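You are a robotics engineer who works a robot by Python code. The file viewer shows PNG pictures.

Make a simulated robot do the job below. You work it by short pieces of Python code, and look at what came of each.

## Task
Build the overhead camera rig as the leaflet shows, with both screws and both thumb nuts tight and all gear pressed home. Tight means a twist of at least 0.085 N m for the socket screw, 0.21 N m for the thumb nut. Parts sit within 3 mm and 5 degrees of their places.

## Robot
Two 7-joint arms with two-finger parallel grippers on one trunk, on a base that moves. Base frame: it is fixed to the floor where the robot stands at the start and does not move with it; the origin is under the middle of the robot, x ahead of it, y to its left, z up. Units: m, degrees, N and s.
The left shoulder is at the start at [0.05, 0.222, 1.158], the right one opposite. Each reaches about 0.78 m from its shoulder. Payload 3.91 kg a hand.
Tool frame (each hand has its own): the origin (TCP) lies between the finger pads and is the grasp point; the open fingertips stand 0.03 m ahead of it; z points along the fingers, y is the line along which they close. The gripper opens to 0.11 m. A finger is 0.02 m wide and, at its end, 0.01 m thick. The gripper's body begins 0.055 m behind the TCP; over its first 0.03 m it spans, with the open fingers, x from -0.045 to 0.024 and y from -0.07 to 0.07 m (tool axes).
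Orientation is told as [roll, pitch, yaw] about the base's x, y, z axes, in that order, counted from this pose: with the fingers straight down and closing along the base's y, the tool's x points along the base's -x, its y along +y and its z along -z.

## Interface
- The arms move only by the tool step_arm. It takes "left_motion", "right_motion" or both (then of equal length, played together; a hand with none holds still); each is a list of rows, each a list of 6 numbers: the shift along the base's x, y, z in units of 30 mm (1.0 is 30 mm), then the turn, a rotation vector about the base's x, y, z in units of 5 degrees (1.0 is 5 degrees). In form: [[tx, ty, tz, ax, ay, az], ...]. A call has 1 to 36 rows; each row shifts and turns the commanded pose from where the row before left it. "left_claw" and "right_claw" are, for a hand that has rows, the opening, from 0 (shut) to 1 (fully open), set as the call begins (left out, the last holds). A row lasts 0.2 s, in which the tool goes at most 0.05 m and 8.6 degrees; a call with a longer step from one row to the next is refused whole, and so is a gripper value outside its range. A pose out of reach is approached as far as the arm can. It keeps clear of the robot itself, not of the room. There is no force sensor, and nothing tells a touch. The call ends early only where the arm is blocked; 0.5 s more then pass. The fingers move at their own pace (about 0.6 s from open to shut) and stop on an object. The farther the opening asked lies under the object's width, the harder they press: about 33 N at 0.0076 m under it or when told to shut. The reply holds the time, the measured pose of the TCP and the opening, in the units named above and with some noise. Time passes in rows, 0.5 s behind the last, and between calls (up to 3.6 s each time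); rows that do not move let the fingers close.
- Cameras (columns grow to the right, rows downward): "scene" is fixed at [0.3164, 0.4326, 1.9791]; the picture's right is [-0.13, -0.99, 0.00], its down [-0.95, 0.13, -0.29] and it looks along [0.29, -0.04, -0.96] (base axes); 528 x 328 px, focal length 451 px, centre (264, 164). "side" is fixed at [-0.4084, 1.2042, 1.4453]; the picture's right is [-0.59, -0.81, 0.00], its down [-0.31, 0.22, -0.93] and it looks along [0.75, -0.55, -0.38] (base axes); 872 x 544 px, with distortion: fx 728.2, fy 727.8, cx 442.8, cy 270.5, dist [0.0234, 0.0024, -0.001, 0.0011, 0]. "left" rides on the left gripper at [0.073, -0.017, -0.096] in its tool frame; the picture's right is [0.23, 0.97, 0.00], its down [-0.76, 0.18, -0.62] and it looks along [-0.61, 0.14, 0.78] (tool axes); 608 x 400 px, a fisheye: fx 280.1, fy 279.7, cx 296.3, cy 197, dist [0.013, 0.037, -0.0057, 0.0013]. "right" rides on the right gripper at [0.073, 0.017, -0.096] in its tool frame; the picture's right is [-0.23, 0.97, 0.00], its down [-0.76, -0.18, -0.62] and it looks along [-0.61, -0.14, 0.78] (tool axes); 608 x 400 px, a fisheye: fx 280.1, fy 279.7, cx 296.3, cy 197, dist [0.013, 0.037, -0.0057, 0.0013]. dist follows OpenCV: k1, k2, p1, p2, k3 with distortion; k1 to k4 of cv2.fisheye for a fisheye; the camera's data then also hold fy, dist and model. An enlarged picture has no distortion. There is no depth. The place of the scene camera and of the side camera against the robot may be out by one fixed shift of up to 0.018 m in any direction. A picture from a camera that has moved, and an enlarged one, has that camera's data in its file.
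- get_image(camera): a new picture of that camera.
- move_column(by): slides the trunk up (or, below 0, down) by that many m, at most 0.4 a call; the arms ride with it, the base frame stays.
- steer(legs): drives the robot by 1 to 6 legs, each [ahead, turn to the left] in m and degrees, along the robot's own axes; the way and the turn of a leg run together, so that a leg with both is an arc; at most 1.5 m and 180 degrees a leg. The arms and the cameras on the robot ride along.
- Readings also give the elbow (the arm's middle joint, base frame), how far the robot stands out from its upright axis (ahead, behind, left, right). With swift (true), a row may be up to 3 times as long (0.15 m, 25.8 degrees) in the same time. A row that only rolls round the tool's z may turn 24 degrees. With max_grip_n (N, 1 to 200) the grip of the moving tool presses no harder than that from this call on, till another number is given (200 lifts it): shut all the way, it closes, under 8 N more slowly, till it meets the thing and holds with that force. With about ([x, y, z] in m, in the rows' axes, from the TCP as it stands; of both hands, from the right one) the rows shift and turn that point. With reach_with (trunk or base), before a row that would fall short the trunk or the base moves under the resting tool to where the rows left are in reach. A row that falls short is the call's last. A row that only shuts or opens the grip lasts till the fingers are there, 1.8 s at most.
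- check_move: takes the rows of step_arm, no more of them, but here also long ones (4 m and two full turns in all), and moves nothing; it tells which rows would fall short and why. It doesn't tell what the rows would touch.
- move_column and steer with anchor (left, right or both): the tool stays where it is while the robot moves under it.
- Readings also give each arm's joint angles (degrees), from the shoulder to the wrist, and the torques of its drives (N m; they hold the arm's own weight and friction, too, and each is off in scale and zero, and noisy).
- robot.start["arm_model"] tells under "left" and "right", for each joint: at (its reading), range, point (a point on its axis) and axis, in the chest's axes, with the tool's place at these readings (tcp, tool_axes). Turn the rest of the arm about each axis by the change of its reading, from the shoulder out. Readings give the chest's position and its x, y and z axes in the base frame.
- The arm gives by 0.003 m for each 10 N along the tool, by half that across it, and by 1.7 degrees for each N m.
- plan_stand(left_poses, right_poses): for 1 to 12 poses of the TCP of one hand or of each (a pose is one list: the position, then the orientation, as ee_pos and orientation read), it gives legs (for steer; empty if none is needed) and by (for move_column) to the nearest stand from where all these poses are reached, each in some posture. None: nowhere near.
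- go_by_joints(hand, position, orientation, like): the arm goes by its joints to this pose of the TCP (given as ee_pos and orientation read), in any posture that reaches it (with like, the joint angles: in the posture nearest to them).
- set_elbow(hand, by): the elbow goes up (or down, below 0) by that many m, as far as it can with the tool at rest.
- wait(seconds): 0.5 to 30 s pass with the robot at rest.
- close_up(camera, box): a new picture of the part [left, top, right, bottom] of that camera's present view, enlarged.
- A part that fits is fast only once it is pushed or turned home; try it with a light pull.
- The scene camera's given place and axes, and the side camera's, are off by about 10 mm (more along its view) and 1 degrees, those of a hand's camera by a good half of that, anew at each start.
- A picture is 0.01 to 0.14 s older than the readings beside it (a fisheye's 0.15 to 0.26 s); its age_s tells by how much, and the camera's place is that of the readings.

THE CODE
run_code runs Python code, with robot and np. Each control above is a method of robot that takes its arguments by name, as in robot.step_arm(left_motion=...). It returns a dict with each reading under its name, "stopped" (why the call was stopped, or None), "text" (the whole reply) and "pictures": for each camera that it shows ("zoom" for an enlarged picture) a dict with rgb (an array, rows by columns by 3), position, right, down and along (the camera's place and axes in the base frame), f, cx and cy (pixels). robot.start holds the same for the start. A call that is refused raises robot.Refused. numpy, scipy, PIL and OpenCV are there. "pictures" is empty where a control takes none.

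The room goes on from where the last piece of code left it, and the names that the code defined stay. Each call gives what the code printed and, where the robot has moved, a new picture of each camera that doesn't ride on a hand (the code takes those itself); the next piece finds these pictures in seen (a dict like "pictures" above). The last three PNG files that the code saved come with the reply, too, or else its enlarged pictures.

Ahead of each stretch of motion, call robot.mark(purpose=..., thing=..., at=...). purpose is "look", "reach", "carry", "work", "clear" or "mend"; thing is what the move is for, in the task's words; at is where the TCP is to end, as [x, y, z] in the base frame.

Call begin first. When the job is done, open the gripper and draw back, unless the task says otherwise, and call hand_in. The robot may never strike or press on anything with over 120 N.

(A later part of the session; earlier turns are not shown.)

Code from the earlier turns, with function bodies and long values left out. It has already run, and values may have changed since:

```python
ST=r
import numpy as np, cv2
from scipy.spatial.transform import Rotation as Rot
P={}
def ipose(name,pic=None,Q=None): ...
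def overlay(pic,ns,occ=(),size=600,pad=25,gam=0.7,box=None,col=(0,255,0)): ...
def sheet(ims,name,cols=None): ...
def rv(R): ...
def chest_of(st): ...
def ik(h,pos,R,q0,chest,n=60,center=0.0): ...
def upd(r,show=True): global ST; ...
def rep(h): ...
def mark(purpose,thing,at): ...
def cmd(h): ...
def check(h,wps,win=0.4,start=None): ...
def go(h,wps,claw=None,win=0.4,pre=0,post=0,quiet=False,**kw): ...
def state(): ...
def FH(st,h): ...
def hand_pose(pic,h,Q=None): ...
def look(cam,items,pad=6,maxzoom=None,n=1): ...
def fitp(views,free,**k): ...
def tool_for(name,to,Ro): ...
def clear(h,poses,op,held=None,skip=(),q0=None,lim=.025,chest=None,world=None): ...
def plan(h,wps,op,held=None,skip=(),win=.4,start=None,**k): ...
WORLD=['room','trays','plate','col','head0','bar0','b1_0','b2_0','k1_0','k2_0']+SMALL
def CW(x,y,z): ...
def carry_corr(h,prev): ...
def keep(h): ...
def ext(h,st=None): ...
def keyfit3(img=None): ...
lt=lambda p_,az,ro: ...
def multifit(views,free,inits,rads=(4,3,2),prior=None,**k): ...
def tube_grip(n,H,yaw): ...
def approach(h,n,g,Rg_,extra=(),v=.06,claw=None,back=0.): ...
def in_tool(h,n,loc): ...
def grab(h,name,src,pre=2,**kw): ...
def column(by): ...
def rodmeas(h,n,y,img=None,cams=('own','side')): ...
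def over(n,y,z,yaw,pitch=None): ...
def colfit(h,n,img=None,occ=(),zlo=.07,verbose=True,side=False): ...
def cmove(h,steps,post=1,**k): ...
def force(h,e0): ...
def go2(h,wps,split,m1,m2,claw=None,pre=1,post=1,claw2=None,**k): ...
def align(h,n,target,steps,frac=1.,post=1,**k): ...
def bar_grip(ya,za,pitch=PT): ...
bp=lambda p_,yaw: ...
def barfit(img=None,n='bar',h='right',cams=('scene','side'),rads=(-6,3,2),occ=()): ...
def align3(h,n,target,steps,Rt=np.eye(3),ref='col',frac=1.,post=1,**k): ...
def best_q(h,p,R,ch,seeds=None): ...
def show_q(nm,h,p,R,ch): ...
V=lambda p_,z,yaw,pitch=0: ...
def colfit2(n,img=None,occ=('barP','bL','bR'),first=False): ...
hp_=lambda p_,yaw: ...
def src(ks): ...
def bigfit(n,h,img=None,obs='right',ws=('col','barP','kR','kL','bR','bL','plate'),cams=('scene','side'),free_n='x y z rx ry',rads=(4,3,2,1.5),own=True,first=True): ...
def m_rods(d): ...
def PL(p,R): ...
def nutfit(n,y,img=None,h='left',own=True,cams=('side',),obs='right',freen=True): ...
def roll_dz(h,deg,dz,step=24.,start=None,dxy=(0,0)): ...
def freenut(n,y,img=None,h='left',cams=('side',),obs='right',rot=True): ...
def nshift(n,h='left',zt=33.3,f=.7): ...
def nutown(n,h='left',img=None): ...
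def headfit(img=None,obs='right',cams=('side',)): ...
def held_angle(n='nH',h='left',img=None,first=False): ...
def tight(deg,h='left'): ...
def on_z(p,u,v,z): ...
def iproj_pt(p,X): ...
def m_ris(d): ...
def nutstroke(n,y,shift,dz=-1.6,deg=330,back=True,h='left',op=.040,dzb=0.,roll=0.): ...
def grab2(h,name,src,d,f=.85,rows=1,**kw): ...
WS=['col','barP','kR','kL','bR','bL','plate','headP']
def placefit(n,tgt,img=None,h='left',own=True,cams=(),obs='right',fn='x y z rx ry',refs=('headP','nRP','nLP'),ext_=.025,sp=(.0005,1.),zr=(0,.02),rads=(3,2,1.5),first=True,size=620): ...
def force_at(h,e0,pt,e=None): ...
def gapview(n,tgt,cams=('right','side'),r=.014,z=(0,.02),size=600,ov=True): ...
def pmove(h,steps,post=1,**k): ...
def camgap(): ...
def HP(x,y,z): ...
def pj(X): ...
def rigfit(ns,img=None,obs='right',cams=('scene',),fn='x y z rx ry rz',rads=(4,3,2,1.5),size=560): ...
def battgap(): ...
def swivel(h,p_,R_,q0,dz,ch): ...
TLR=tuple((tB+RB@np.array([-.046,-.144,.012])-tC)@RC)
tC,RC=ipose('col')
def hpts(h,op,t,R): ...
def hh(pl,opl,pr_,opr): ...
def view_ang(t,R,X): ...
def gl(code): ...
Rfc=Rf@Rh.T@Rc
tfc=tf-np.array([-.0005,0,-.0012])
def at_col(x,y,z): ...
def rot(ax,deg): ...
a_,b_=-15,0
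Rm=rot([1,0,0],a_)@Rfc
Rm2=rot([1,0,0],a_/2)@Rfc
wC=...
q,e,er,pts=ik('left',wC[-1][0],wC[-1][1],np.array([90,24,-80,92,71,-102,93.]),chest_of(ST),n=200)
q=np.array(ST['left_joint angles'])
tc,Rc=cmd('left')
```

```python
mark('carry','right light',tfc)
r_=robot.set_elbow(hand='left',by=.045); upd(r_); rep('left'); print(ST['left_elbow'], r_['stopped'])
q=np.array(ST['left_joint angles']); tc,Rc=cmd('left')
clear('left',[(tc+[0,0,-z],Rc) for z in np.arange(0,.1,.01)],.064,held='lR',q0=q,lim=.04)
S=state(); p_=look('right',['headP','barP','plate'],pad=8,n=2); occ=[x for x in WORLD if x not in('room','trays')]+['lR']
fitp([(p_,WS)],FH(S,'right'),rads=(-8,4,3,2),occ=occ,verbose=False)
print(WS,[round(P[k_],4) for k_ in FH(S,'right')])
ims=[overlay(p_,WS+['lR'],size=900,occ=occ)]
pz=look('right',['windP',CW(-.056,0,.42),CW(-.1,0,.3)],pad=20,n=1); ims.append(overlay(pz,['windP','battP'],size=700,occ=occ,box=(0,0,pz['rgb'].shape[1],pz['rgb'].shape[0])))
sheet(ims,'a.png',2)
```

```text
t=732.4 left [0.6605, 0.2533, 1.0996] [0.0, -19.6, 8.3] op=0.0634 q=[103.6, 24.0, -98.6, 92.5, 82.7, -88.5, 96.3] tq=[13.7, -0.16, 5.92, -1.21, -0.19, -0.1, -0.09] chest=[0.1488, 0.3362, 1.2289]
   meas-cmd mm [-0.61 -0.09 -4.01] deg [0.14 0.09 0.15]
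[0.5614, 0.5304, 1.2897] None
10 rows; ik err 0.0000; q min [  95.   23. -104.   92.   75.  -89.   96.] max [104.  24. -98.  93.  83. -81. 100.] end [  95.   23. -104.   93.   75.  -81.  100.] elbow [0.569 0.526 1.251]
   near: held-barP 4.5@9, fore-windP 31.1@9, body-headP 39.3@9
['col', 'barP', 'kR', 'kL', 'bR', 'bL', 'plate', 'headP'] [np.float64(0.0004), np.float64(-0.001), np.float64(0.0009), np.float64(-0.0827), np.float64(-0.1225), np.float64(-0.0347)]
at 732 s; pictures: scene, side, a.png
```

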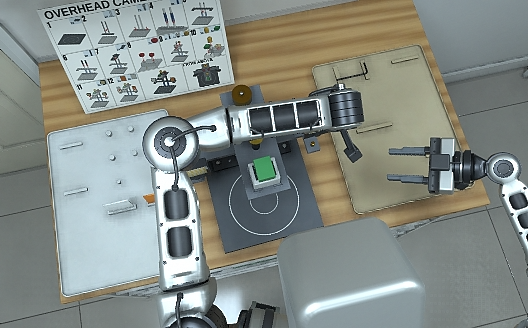

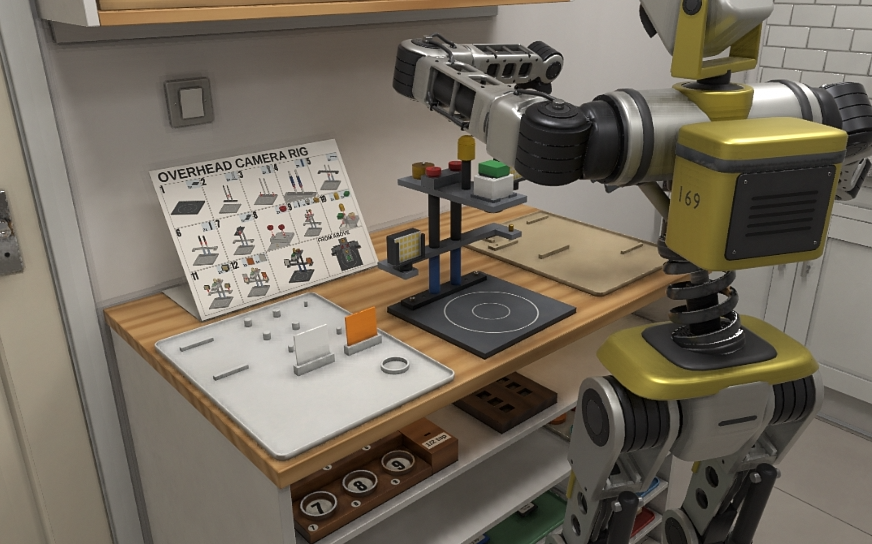

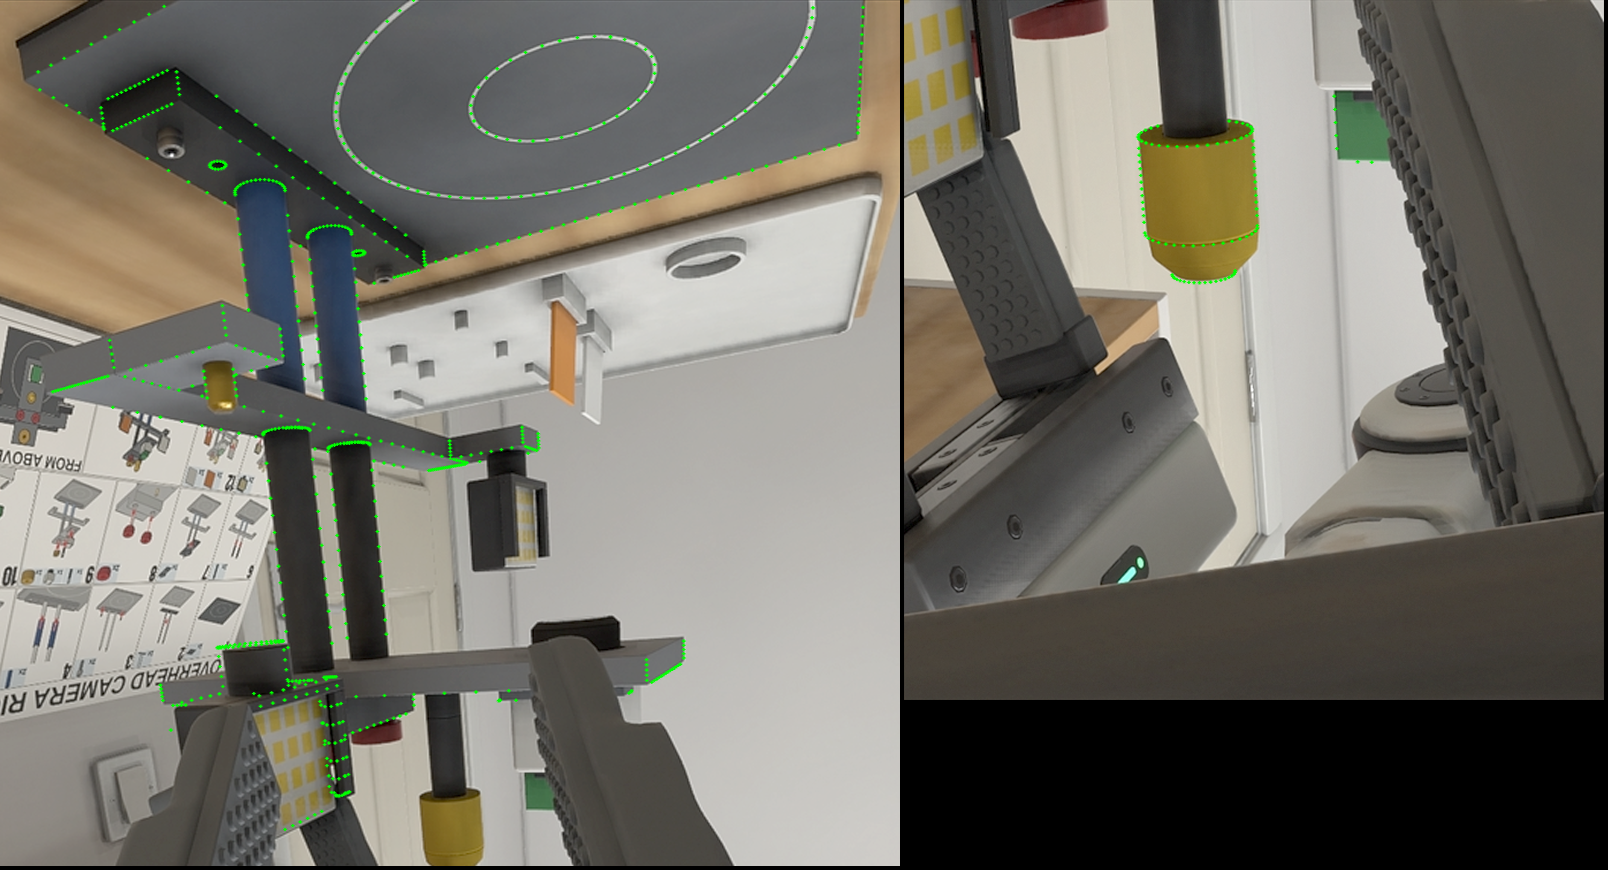

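```python
r=placefit('lR',TLR,None,refs=('barP','kR','kL'),cams=(),fn='x y z rx ry rz',ext_=.022,zr=(-.012,.02),sp=(.0004,.6),first=False)
tc,Rc=cmd('left'); th,Rh=hand_pose(None,'left')
tt,Rt=tool_for('lR',CW(TLR[0],TLR[1],TLR[2]+.017),RC)
w=[(tc+(tt-th)+[0,0,-.002],Rt@Rh.T@Rc,.11)]
print(np.round(w[0][0]-tc,4),np.round(np.degrees(rv(w[0][1]@Rc.T)),2))
prev=keep('left'); mark('carry','right light',w[0][0]); go('left',w,post=1); carry_corr('left',prev)
print(ST['left_elbow']); clear('left',[cmd('left')],.064,q0=np.array(ST['left_joint angles']),lim=.045)
ims=[]; r=placefit('lR',TLR,ims,refs=('barP',),cams=('side',),fn='x y z rx ry rz',ext_=.022,zr=(-.012,.02),sp=(.0004,.6),first=False); sheet(ims,'a.png',3)
e_free=ext('left')
```

```text
lR rel place [-0.66  0.19 91.66] tilt [0.15 0.37] yaw 0.12 hand-cmd [-1.15  0.47 -2.95] in tool [27.35 -0.04 66.44]
[ 0.0006 -0.0006 -0.0767] [ 0.39 -0.1  -0.12]
t=733.9 left [0.6614, 0.2504, 1.0243] [0.5, -19.8, 8.1] op=0.0634 q=[96.5, 22.8, -103.4, 92.2, 75.9, -82.2, 99.6] tq=[14.08, -0.05, 5.54, -1.01, -0.34, 0.04, -0.09] chest=[0.1489, 0.3363, 1.2292]
   meas-cmd mm [-0.26 -2.38 -2.66] deg [0.24 0.06 0.24]
[0.5671, 0.5228, 1.2588]
1 rows; ik err 0.0000; q min [  97.   23. -103.   93.   76.  -82.   99.] max [  97.   23. -103.   93.   76.  -82.   99.] end [  97.   23. -103.   93.   76.  -82.   99.] elbow [0.569 0.526 1.258]
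   near: fore-windP 40.6@0, body-headP 41.6@0
lR rel place [-0.47 -1.48 15.67] tilt [ 0.19 -0.23] yaw 0.18 hand-cmd [-1.28 -1.32 -2.19] in tool [27.5  -0.13 66.49]
at 734 s; pictures: scene, side, a.png
```

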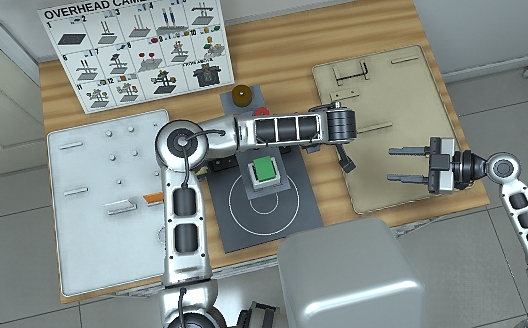

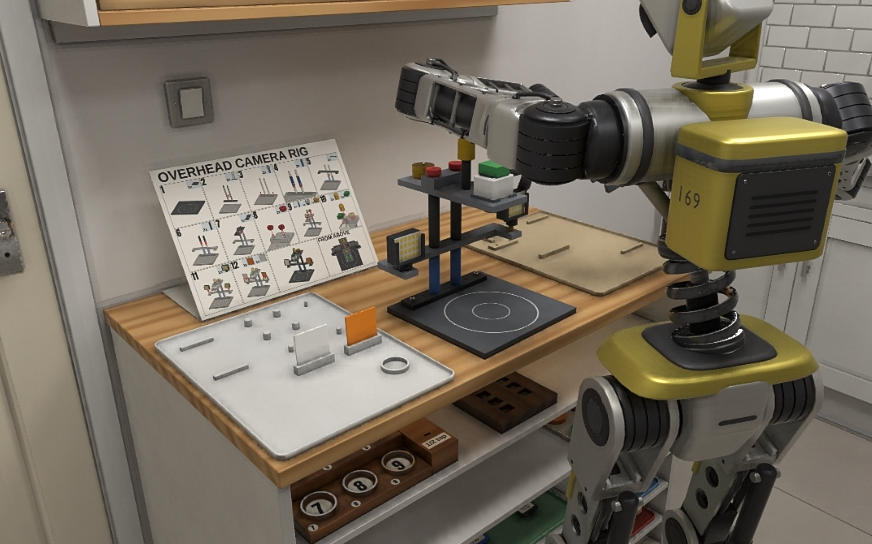

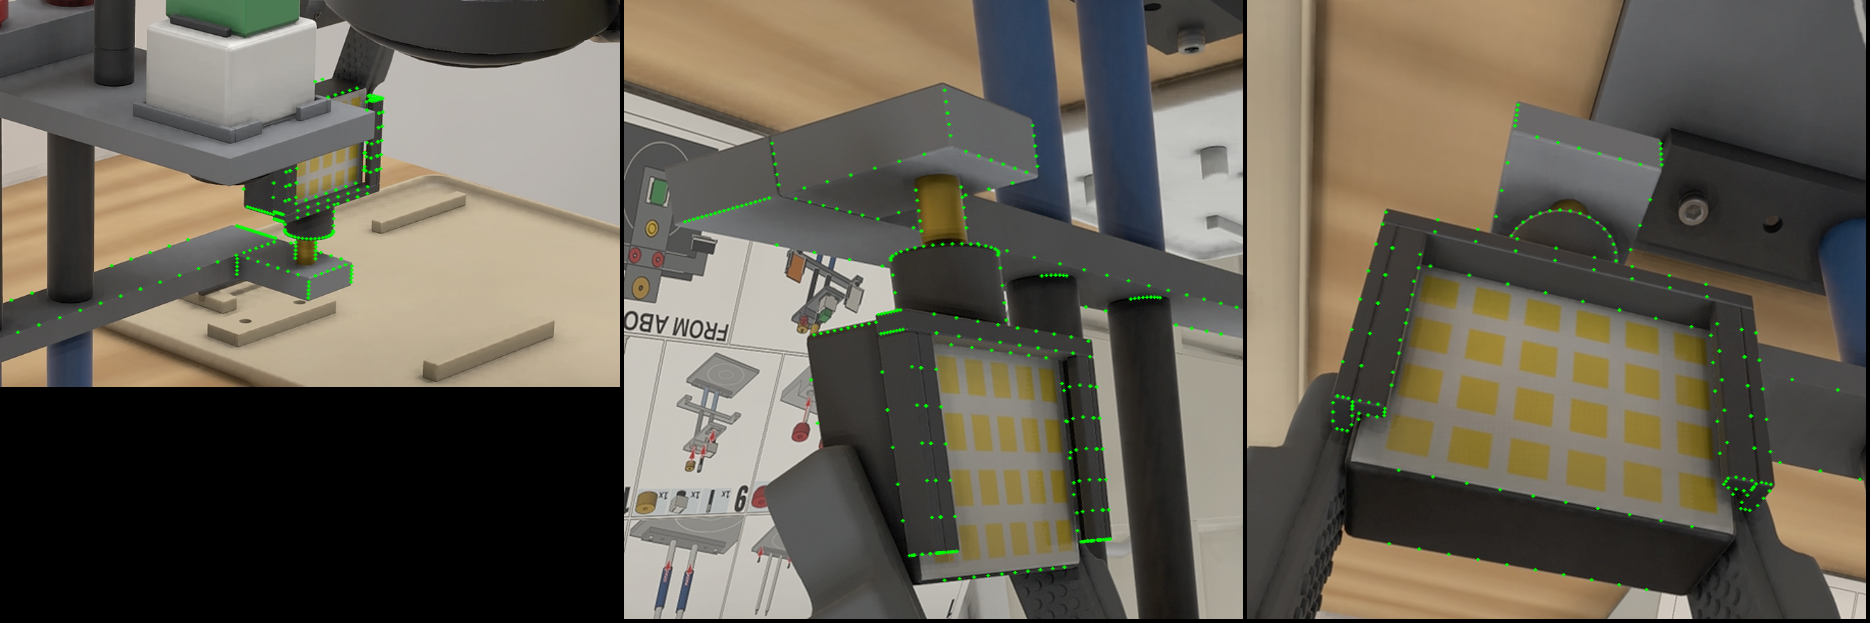

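```python
mark('carry','right light',cmd('left')[0]+[0,0,-.016])
pmove('left',[((.5,1.8,0),.012),((.5,1.6,-9),.02)])
print(force_at('left',e_free,ipose('lR')[0]), ST['left_elbow'])
ims=[]; r=placefit('lR',TLR,ims,refs=('barP',),cams=('side',),fn='x y z rx ry rz',ext_=.022,zr=(-.012,.02),sp=(.0004,.6),first=False); sheet(ims,'a.png',3)
```

```text
t=735.2 left [0.6622, 0.254, 1.0157] [0.5, -19.7, 8.1] op=0.0634 q=[95.6, 23.0, -103.8, 92.2, 75.0, -81.5, 99.8] tq=[13.97, -0.62, 5.46, -0.88, -0.37, -0.07, -0.03] chest=[0.1488, 0.3363, 1.2292]
   meas-cmd mm [ 0.28 -0.43 -2.26] deg [0.23 0.16 0.24]
[ 0.1  0.2 -0.1] [0.5687, 0.5232, 1.2477]
lR rel place [ 0.15 -0.27  7.44] tilt [ 0.25 -0.15] yaw 0.14 hand-cmd [-1.03 -1.57 -1.43] in tool [27.46 -0.14 66.49]
at 735 s; pictures: scene, side, a.png
```

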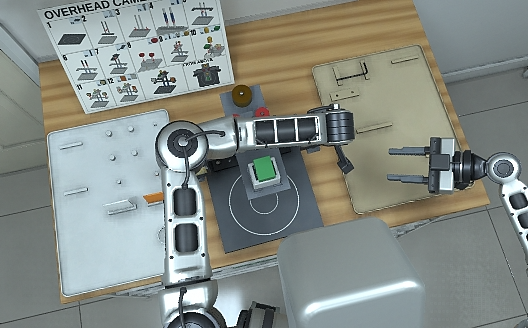

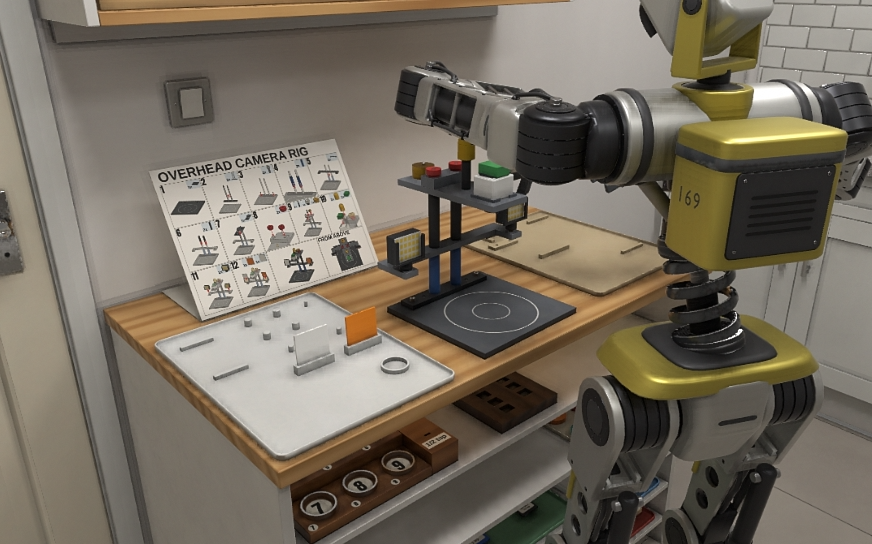

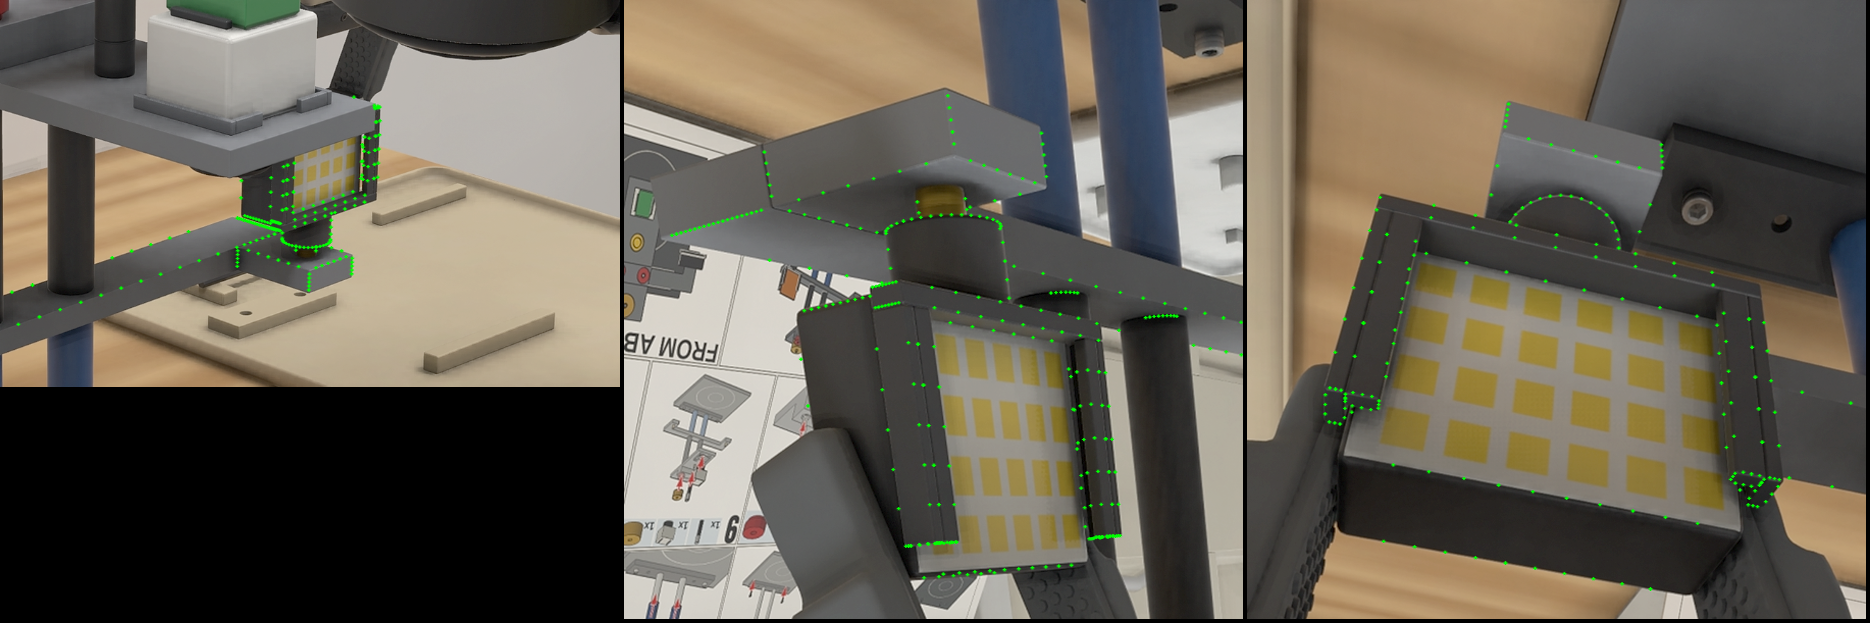

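```python
mark('work','right light',cmd('left')[0]+[0,0,-.008])
pmove('left',[((0,.1,-17),.025)])
print(force_at('left',e_free,ipose('lR')[0]), ST['left_elbow'])
ims=[]; r=placefit('lR',TLR,ims,refs=('barP',),cams=('side',),fn='x y z rx ry rz',ext_=.022,zr=(-.012,.02),sp=(.0004,.6),first=False); sheet(ims,'a.png',3)
clear('left',[hand_pose(None,'left')],.064,q0=np.array(ST['left_joint angles']),lim=.045)
```

```text
t=736.7 left [0.6606, 0.2525, 1.0093] [0.3, -20.1, 8.2] op=0.0634 q=[94.6, 22.9, -104.0, 91.9, 73.8, -80.8, 100.2] tq=[6.91, -0.77, 0.99, -1.28, 0.14, 0.31, -0.04] chest=[0.1467, 0.3364, 1.2282]
   meas-cmd mm [-1.31 -2.03  8.34] deg [ 0.1  -0.26  0.28]
[  2.1  -0.8 -16.4] [0.5693, 0.5241, 1.2456]
lR rel place [ 0.04 -0.24  0.27] tilt [-0.13  0.13] yaw 0.21 hand-cmd [-1.62 -1.38  8.38] in tool [27.45 -0.14 66.46]
1 rows; ik err 0.0000; q min [  95.   23. -104.   92.   74.  -81.  100.] max [  95.   23. -104.   92.   74.  -81.  100.] end [  95.   23. -104.   92.   74.  -81.  100.] elbow [0.568 0.524 1.247]
   near: fore-windP 28.8@0, finger-barP 39.5@0, body-headP 39.7@0, fore-micP 40.8@0
at 737 s; pictures: scene, side, a.png
```

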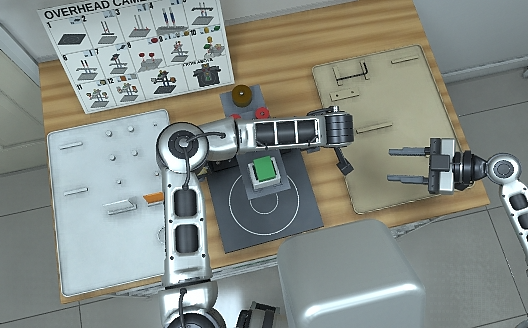

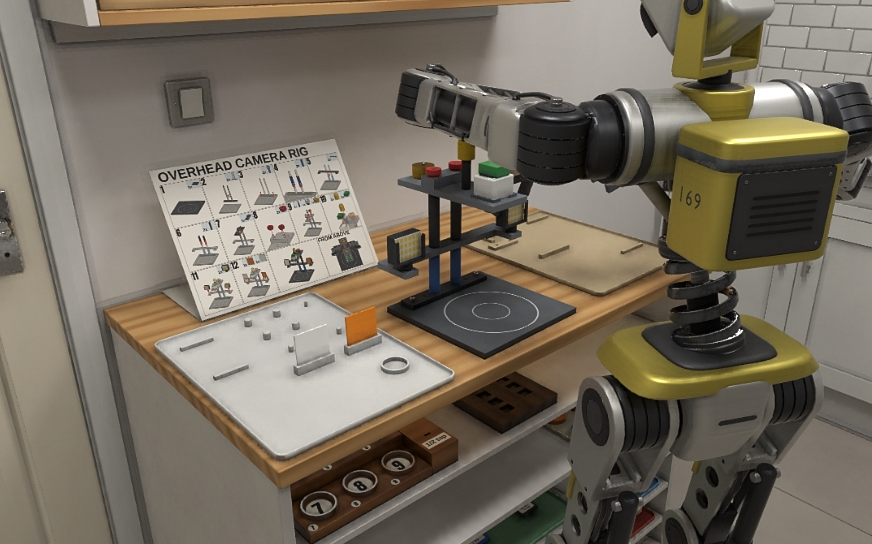

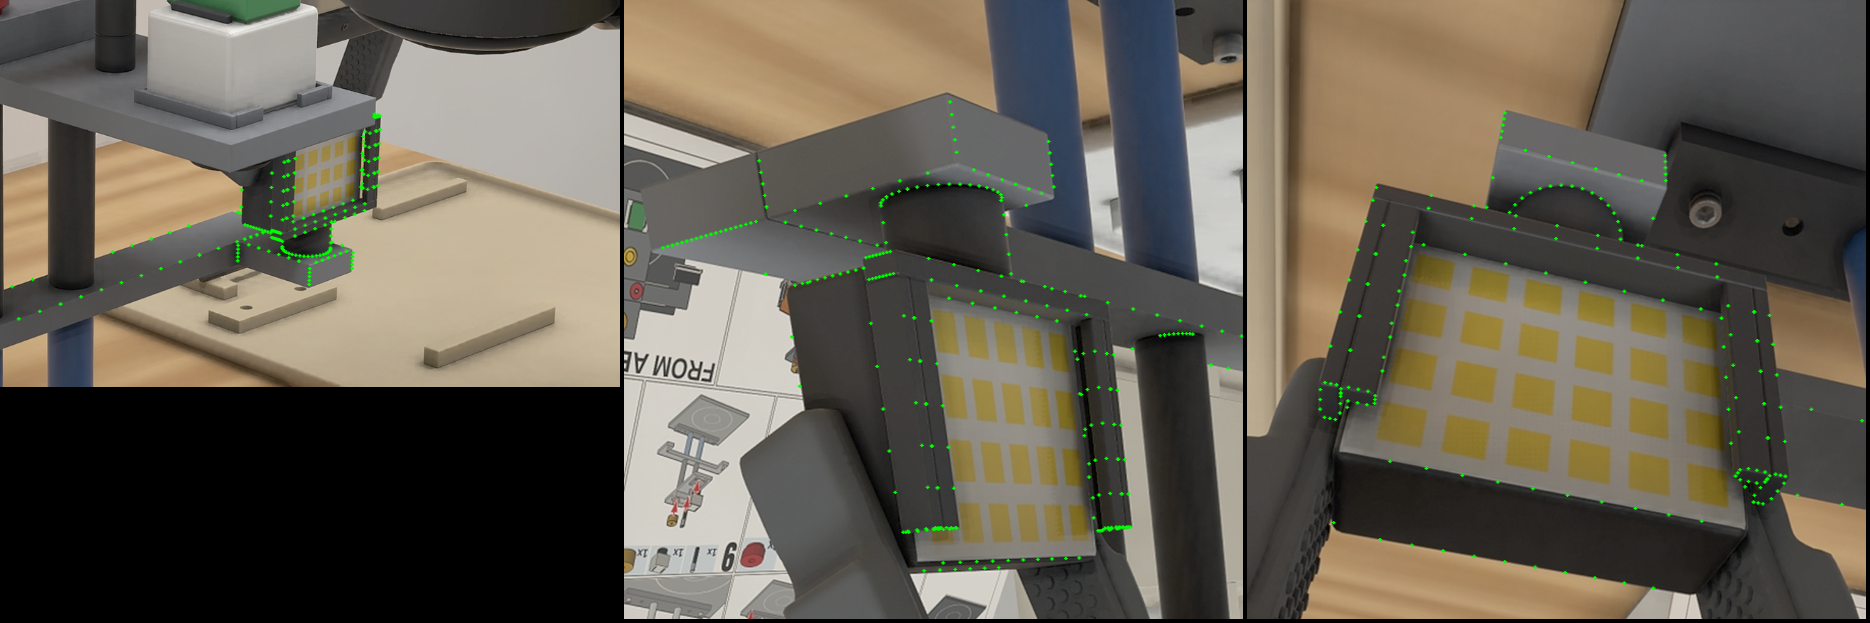

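```python
pmove('left',[((0,0,14),.025)])
print(force_at('left',e_free,ipose('lR')[0]), ST['left_elbow'])
ims=[]; r=placefit('lR',TLR,ims,refs=('barP',),cams=('side',),fn='x y z rx ry rz',ext_=.022,zr=(-.012,.02),sp=(.0004,.6),first=False); sheet(ims,'a.png',3)
```

```text
t=738.1 left [0.6628, 0.2514, 1.0141] [0.4, -20.0, 8.1] op=0.0634 q=[95.1, 22.9, -103.5, 92.2, 74.3, -81.6, 99.9] tq=[14.92, 0.23, 5.98, -0.96, -0.5, 0.03, 0.0] chest=[0.1474, 0.3379, 1.2283]
   meas-cmd mm [ 0.89 -3.13 -0.86] deg [ 0.17 -0.15  0.21]
[ 0.3 -0.3  1.4] [0.5688, 0.5238, 1.2503]
lR rel place [ 0.62 -0.34  4.38] tilt [-0.2  -0.39] yaw 0.18 hand-cmd [-1.07 -2.01 -1.47] in tool [27.36  0.02 66.53]
at 738 s; pictures: scene, side, a.png
```

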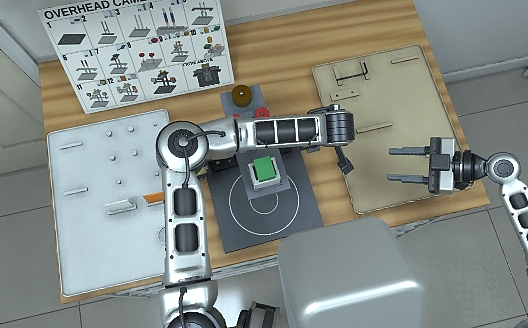

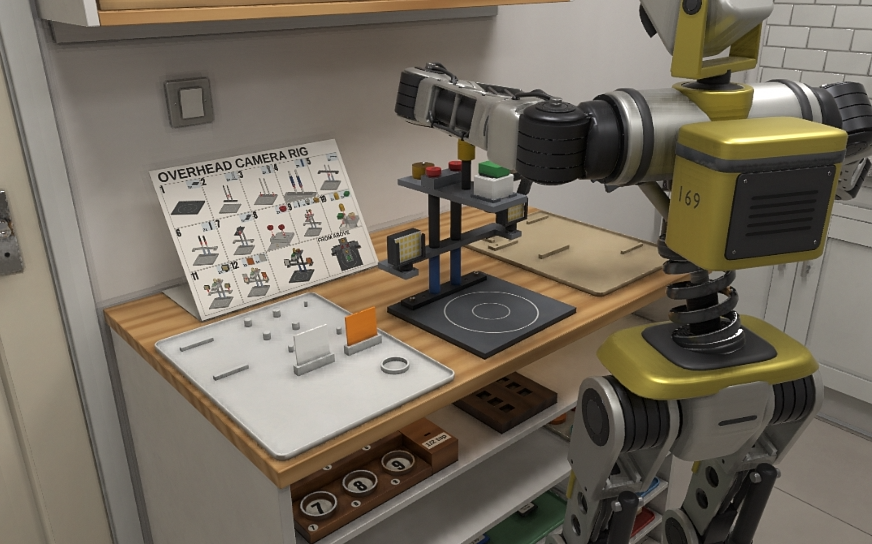

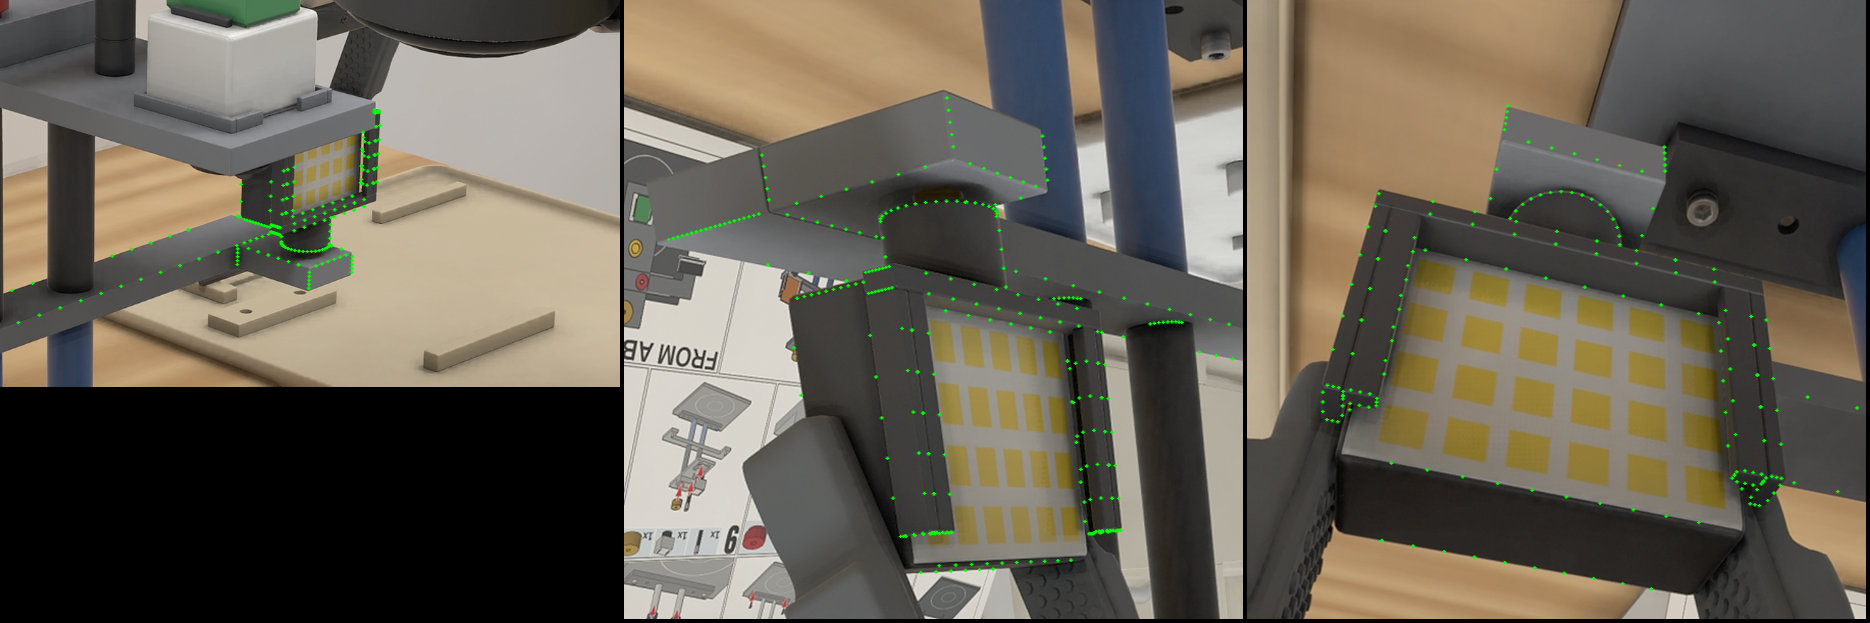

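```python
mark('work','right light',cmd('left')[0]+[0,0,-.005])
pmove('left',[((-.3,.5,-20.5),.025)],post=2)
print(force_at('left',e_free,ipose('lR')[0]), ST['left_elbow'])
ims=[]; r=placefit('lR',TLR,ims,refs=('barP',),cams=('side',),fn='x y z rx ry rz',ext_=.022,zr=(-.012,.02),sp=(.0004,.6),first=False); sheet(ims,'a.png',3)
clear('left',[hand_pose(None,'left')],.064,q0=np.array(ST['left_joint angles']),lim=.045)
```

```text
t=740.0 left [0.66, 0.2527, 1.0077] [0.0, -20.6, 8.3] op=0.0634 q=[94.5, 22.8, -104.4, 92.0, 73.2, -80.3, 100.7] tq=[1.49, -1.64, -1.62, 0.32, 1.17, 1.1, 0.02] chest=[0.1456, 0.3382, 1.2304]
   meas-cmd mm [-1.54 -2.28 13.24] deg [-0.11 -0.8   0.27]
[  0.3  -3.1 -27.8] [0.5668, 0.5223, 1.2473]
lR rel place [0.48 0.1  0.11] tilt [-0.22 -0.03] yaw 0.21 hand-cmd [-1.09 -1.6  14.51] in tool [27.76  0.27 66.1 ]
1 rows; ik err 0.0000; q min [  95.   23. -104.   92.   73.  -80.  101.] max [  95.   23. -104.   92.   73.  -80.  101.] end [  95.   23. -104.   92.   73.  -80.  101.] elbow [0.566 0.525 1.249]
   near: fore-windP 29.5@0, finger-barP 39.2@0, body-headP 39.4@0, fore-micP 41.4@0
at 740 s; pictures: scene, side, a.png
```

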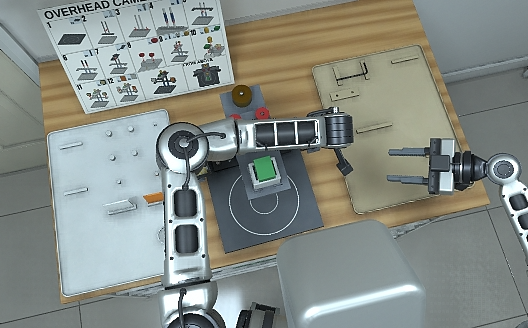

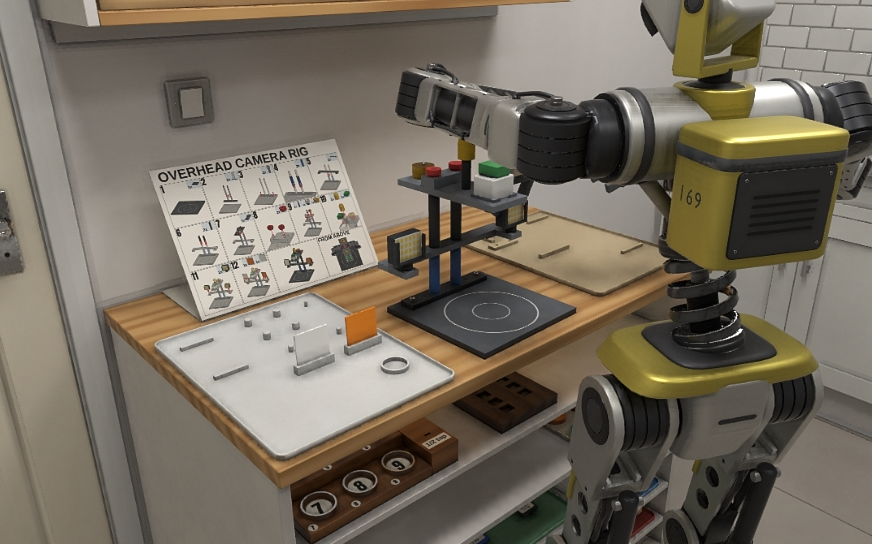

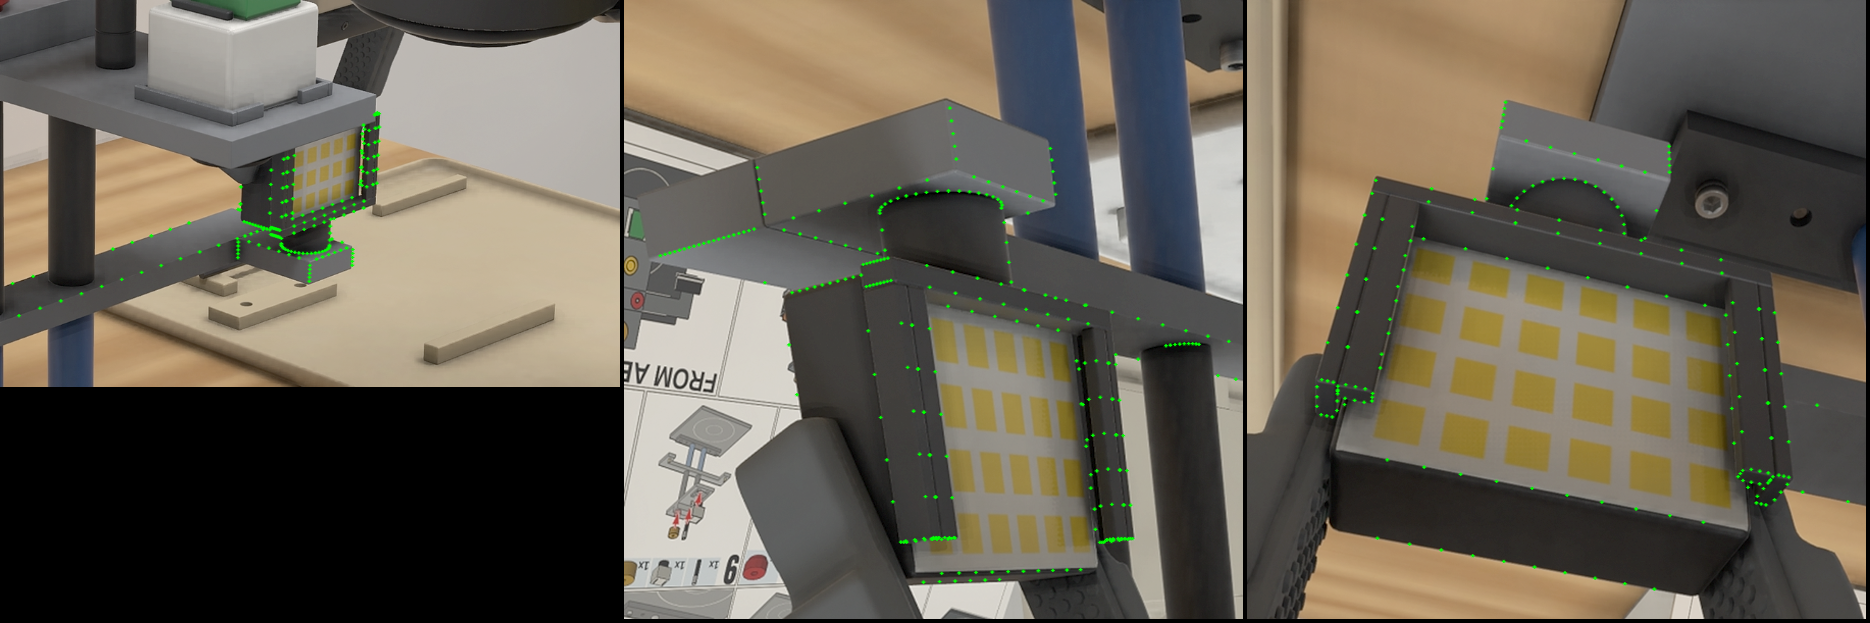

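```python
pmove('left',[((0,0,18.3),.03)])
print(force_at('left',e_free,ipose('lR')[0]), ST['left_elbow'])
ims=[]; r=placefit('lR',TLR,ims,refs=('barP',),cams=('side',),fn='x y z rx ry rz',ext_=.022,zr=(-.012,.02),sp=(.0004,.6),first=False); sheet(ims,'a.png',3)
```

```text
t=741.3 left [0.6606, 0.2536, 1.0096] [0.2, -20.3, 8.2] op=0.0634 q=[94.8, 23.1, -104.0, 92.7, 73.6, -81.0, 100.7] tq=[14.51, -0.02, 5.35, 0.04, 0.0, -0.35, -0.05] chest=[0.1482, 0.3362, 1.2298]
   meas-cmd mm [-0.94 -1.38 -3.16] deg [ 0.03 -0.47  0.24]
[-1.7  1.6  1.5] [0.5701, 0.5251, 1.2504]
lR rel place [-0.18 -0.08  0.91] tilt [ 0.06 -0.19] yaw 0.09 hand-cmd [-1.31 -2.04 -3.02] in tool [27.75  0.28 66.08]
at 741 s; pictures: scene, side, a.png
```

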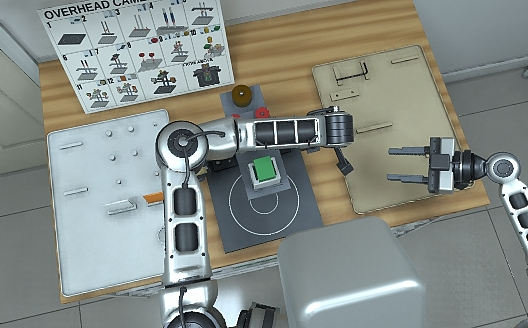

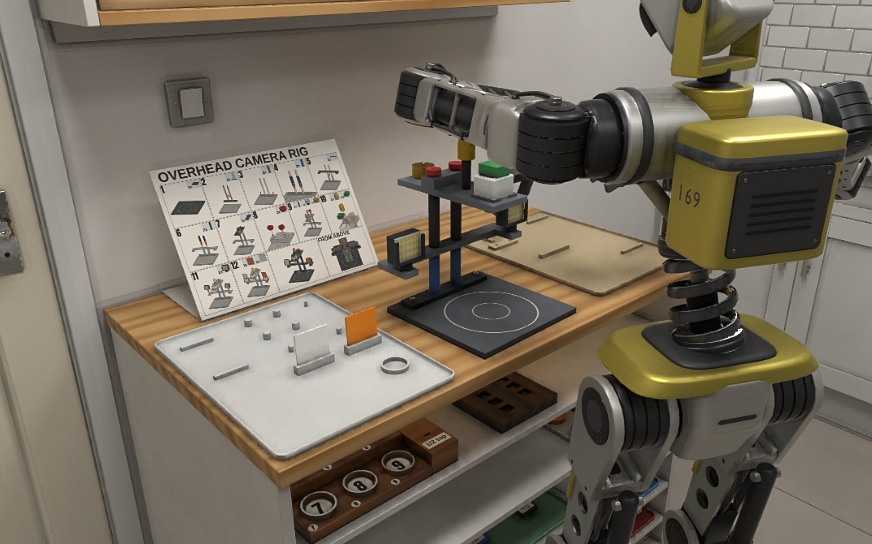

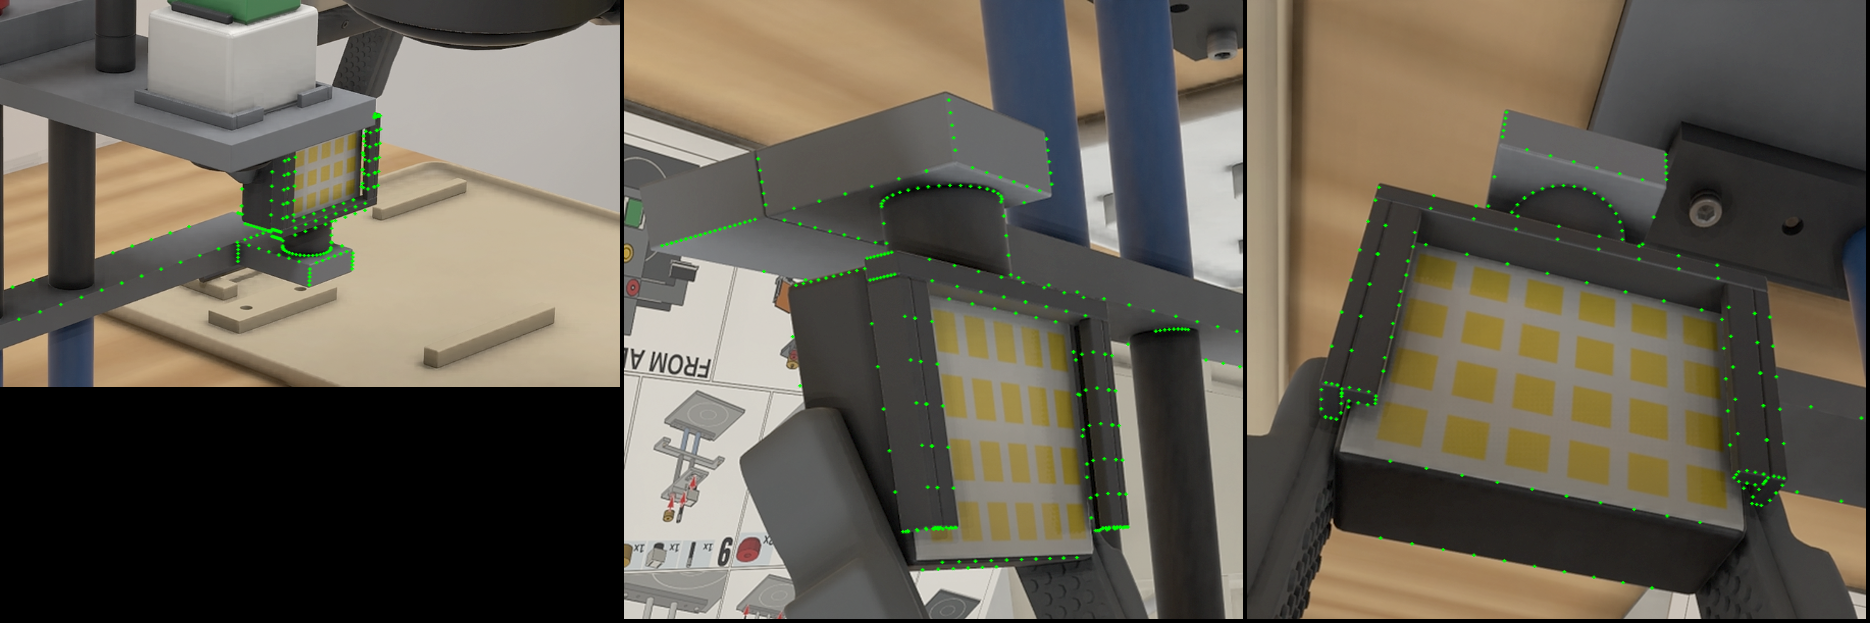

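```python
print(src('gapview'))
def jview(size=700):
    p_=look('right',[CW(TLR[0]+x,TLR[1]+y,TLR[2]+z) for x in(-.016,.016) for y in(-.016,.016) for z in(-.006,.012)],pad=2,n=4)
    return p_
J1=jview(); sheet([cv2.resize(J1['rgb'],None,fx=1.5,fy=1.5,interpolation=cv2.INTER_CUBIC)],'a.png',1); print(J1['rgb'].shape)
```

```text
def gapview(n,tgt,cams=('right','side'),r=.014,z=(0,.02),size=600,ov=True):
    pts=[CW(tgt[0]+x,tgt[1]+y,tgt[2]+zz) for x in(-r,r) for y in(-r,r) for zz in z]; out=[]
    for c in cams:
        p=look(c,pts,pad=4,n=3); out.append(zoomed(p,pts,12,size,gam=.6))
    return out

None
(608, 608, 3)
at 741 s; pictures: a.png
```

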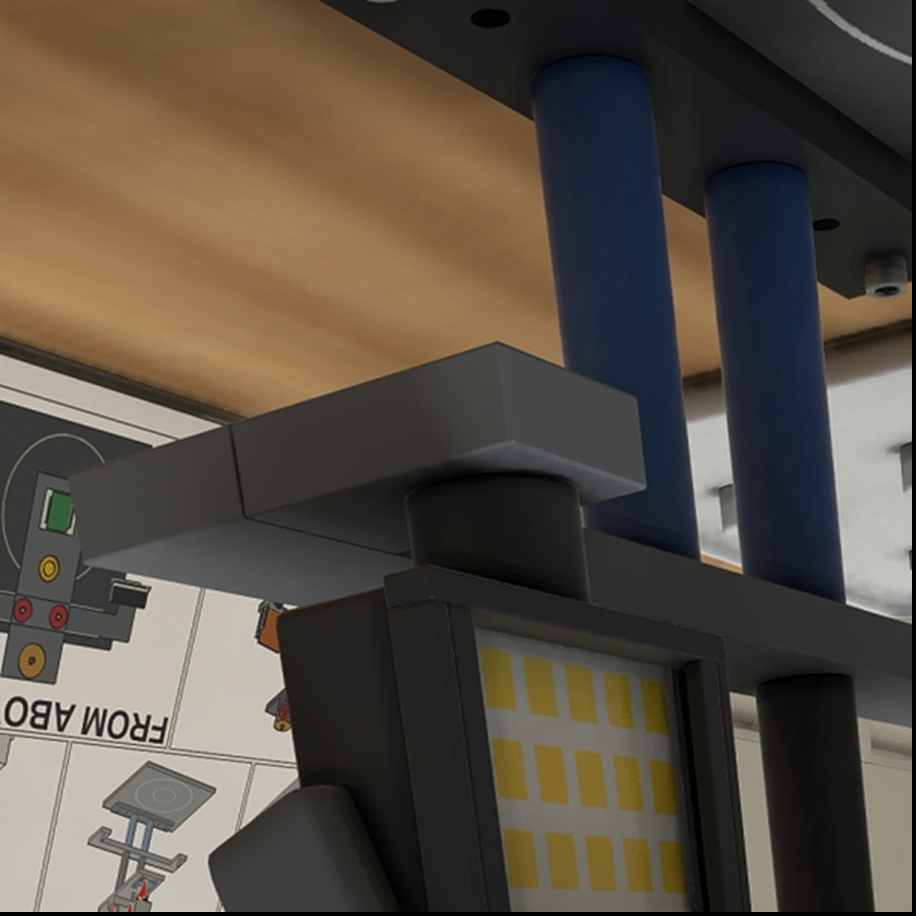

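```python
pmove('left',[((0,0,2.5),.02)])
print(force_at('left',e_free,ipose('lR')[0]), ST['left_elbow'])
ims=[]; r=placefit('lR',TLR,None,refs=('barP',),cams=('side',),fn='x y z rx ry rz',ext_=.022,zr=(-.012,.02),sp=(.0004,.6),first=False)
J2=jview()
def crop(J,b=(230,210,460,420)): return cv2.resize((255*(J['rgb'][b[1]:b[3],b[0]:b[2]]/255.)**.6).astype(np.uint8),None,fx=3.5,fy=3.5,interpolation=cv2.INTER_CUBIC)
sheet([crop(J1),crop(J2)],'a.png',2)
```

```text
t=742.2 left [0.6604, 0.2526, 1.0139] [0.1, -20.2, 8.2] op=0.0634 q=[95.0, 23.4, -103.8, 93.0, 73.8, -81.1, 100.6] tq=[14.46, 0.57, 5.2, -0.48, 0.03, -0.8, -0.13] chest=[0.1483, 0.3361, 1.2299]
   meas-cmd mm [-1.14 -2.38 -1.36] deg [-0.08 -0.39  0.21]
[-1.5  3.4  2.4] [0.5681, 0.5259, 1.2493]
lR rel place [-0.23  0.15  4.57] tilt [ 0.2  -0.02] yaw 0.07 hand-cmd [-1.22 -1.56 -1.92] in tool [27.85  0.13 65.99]
at 742 s; pictures: scene, side, a.png
```

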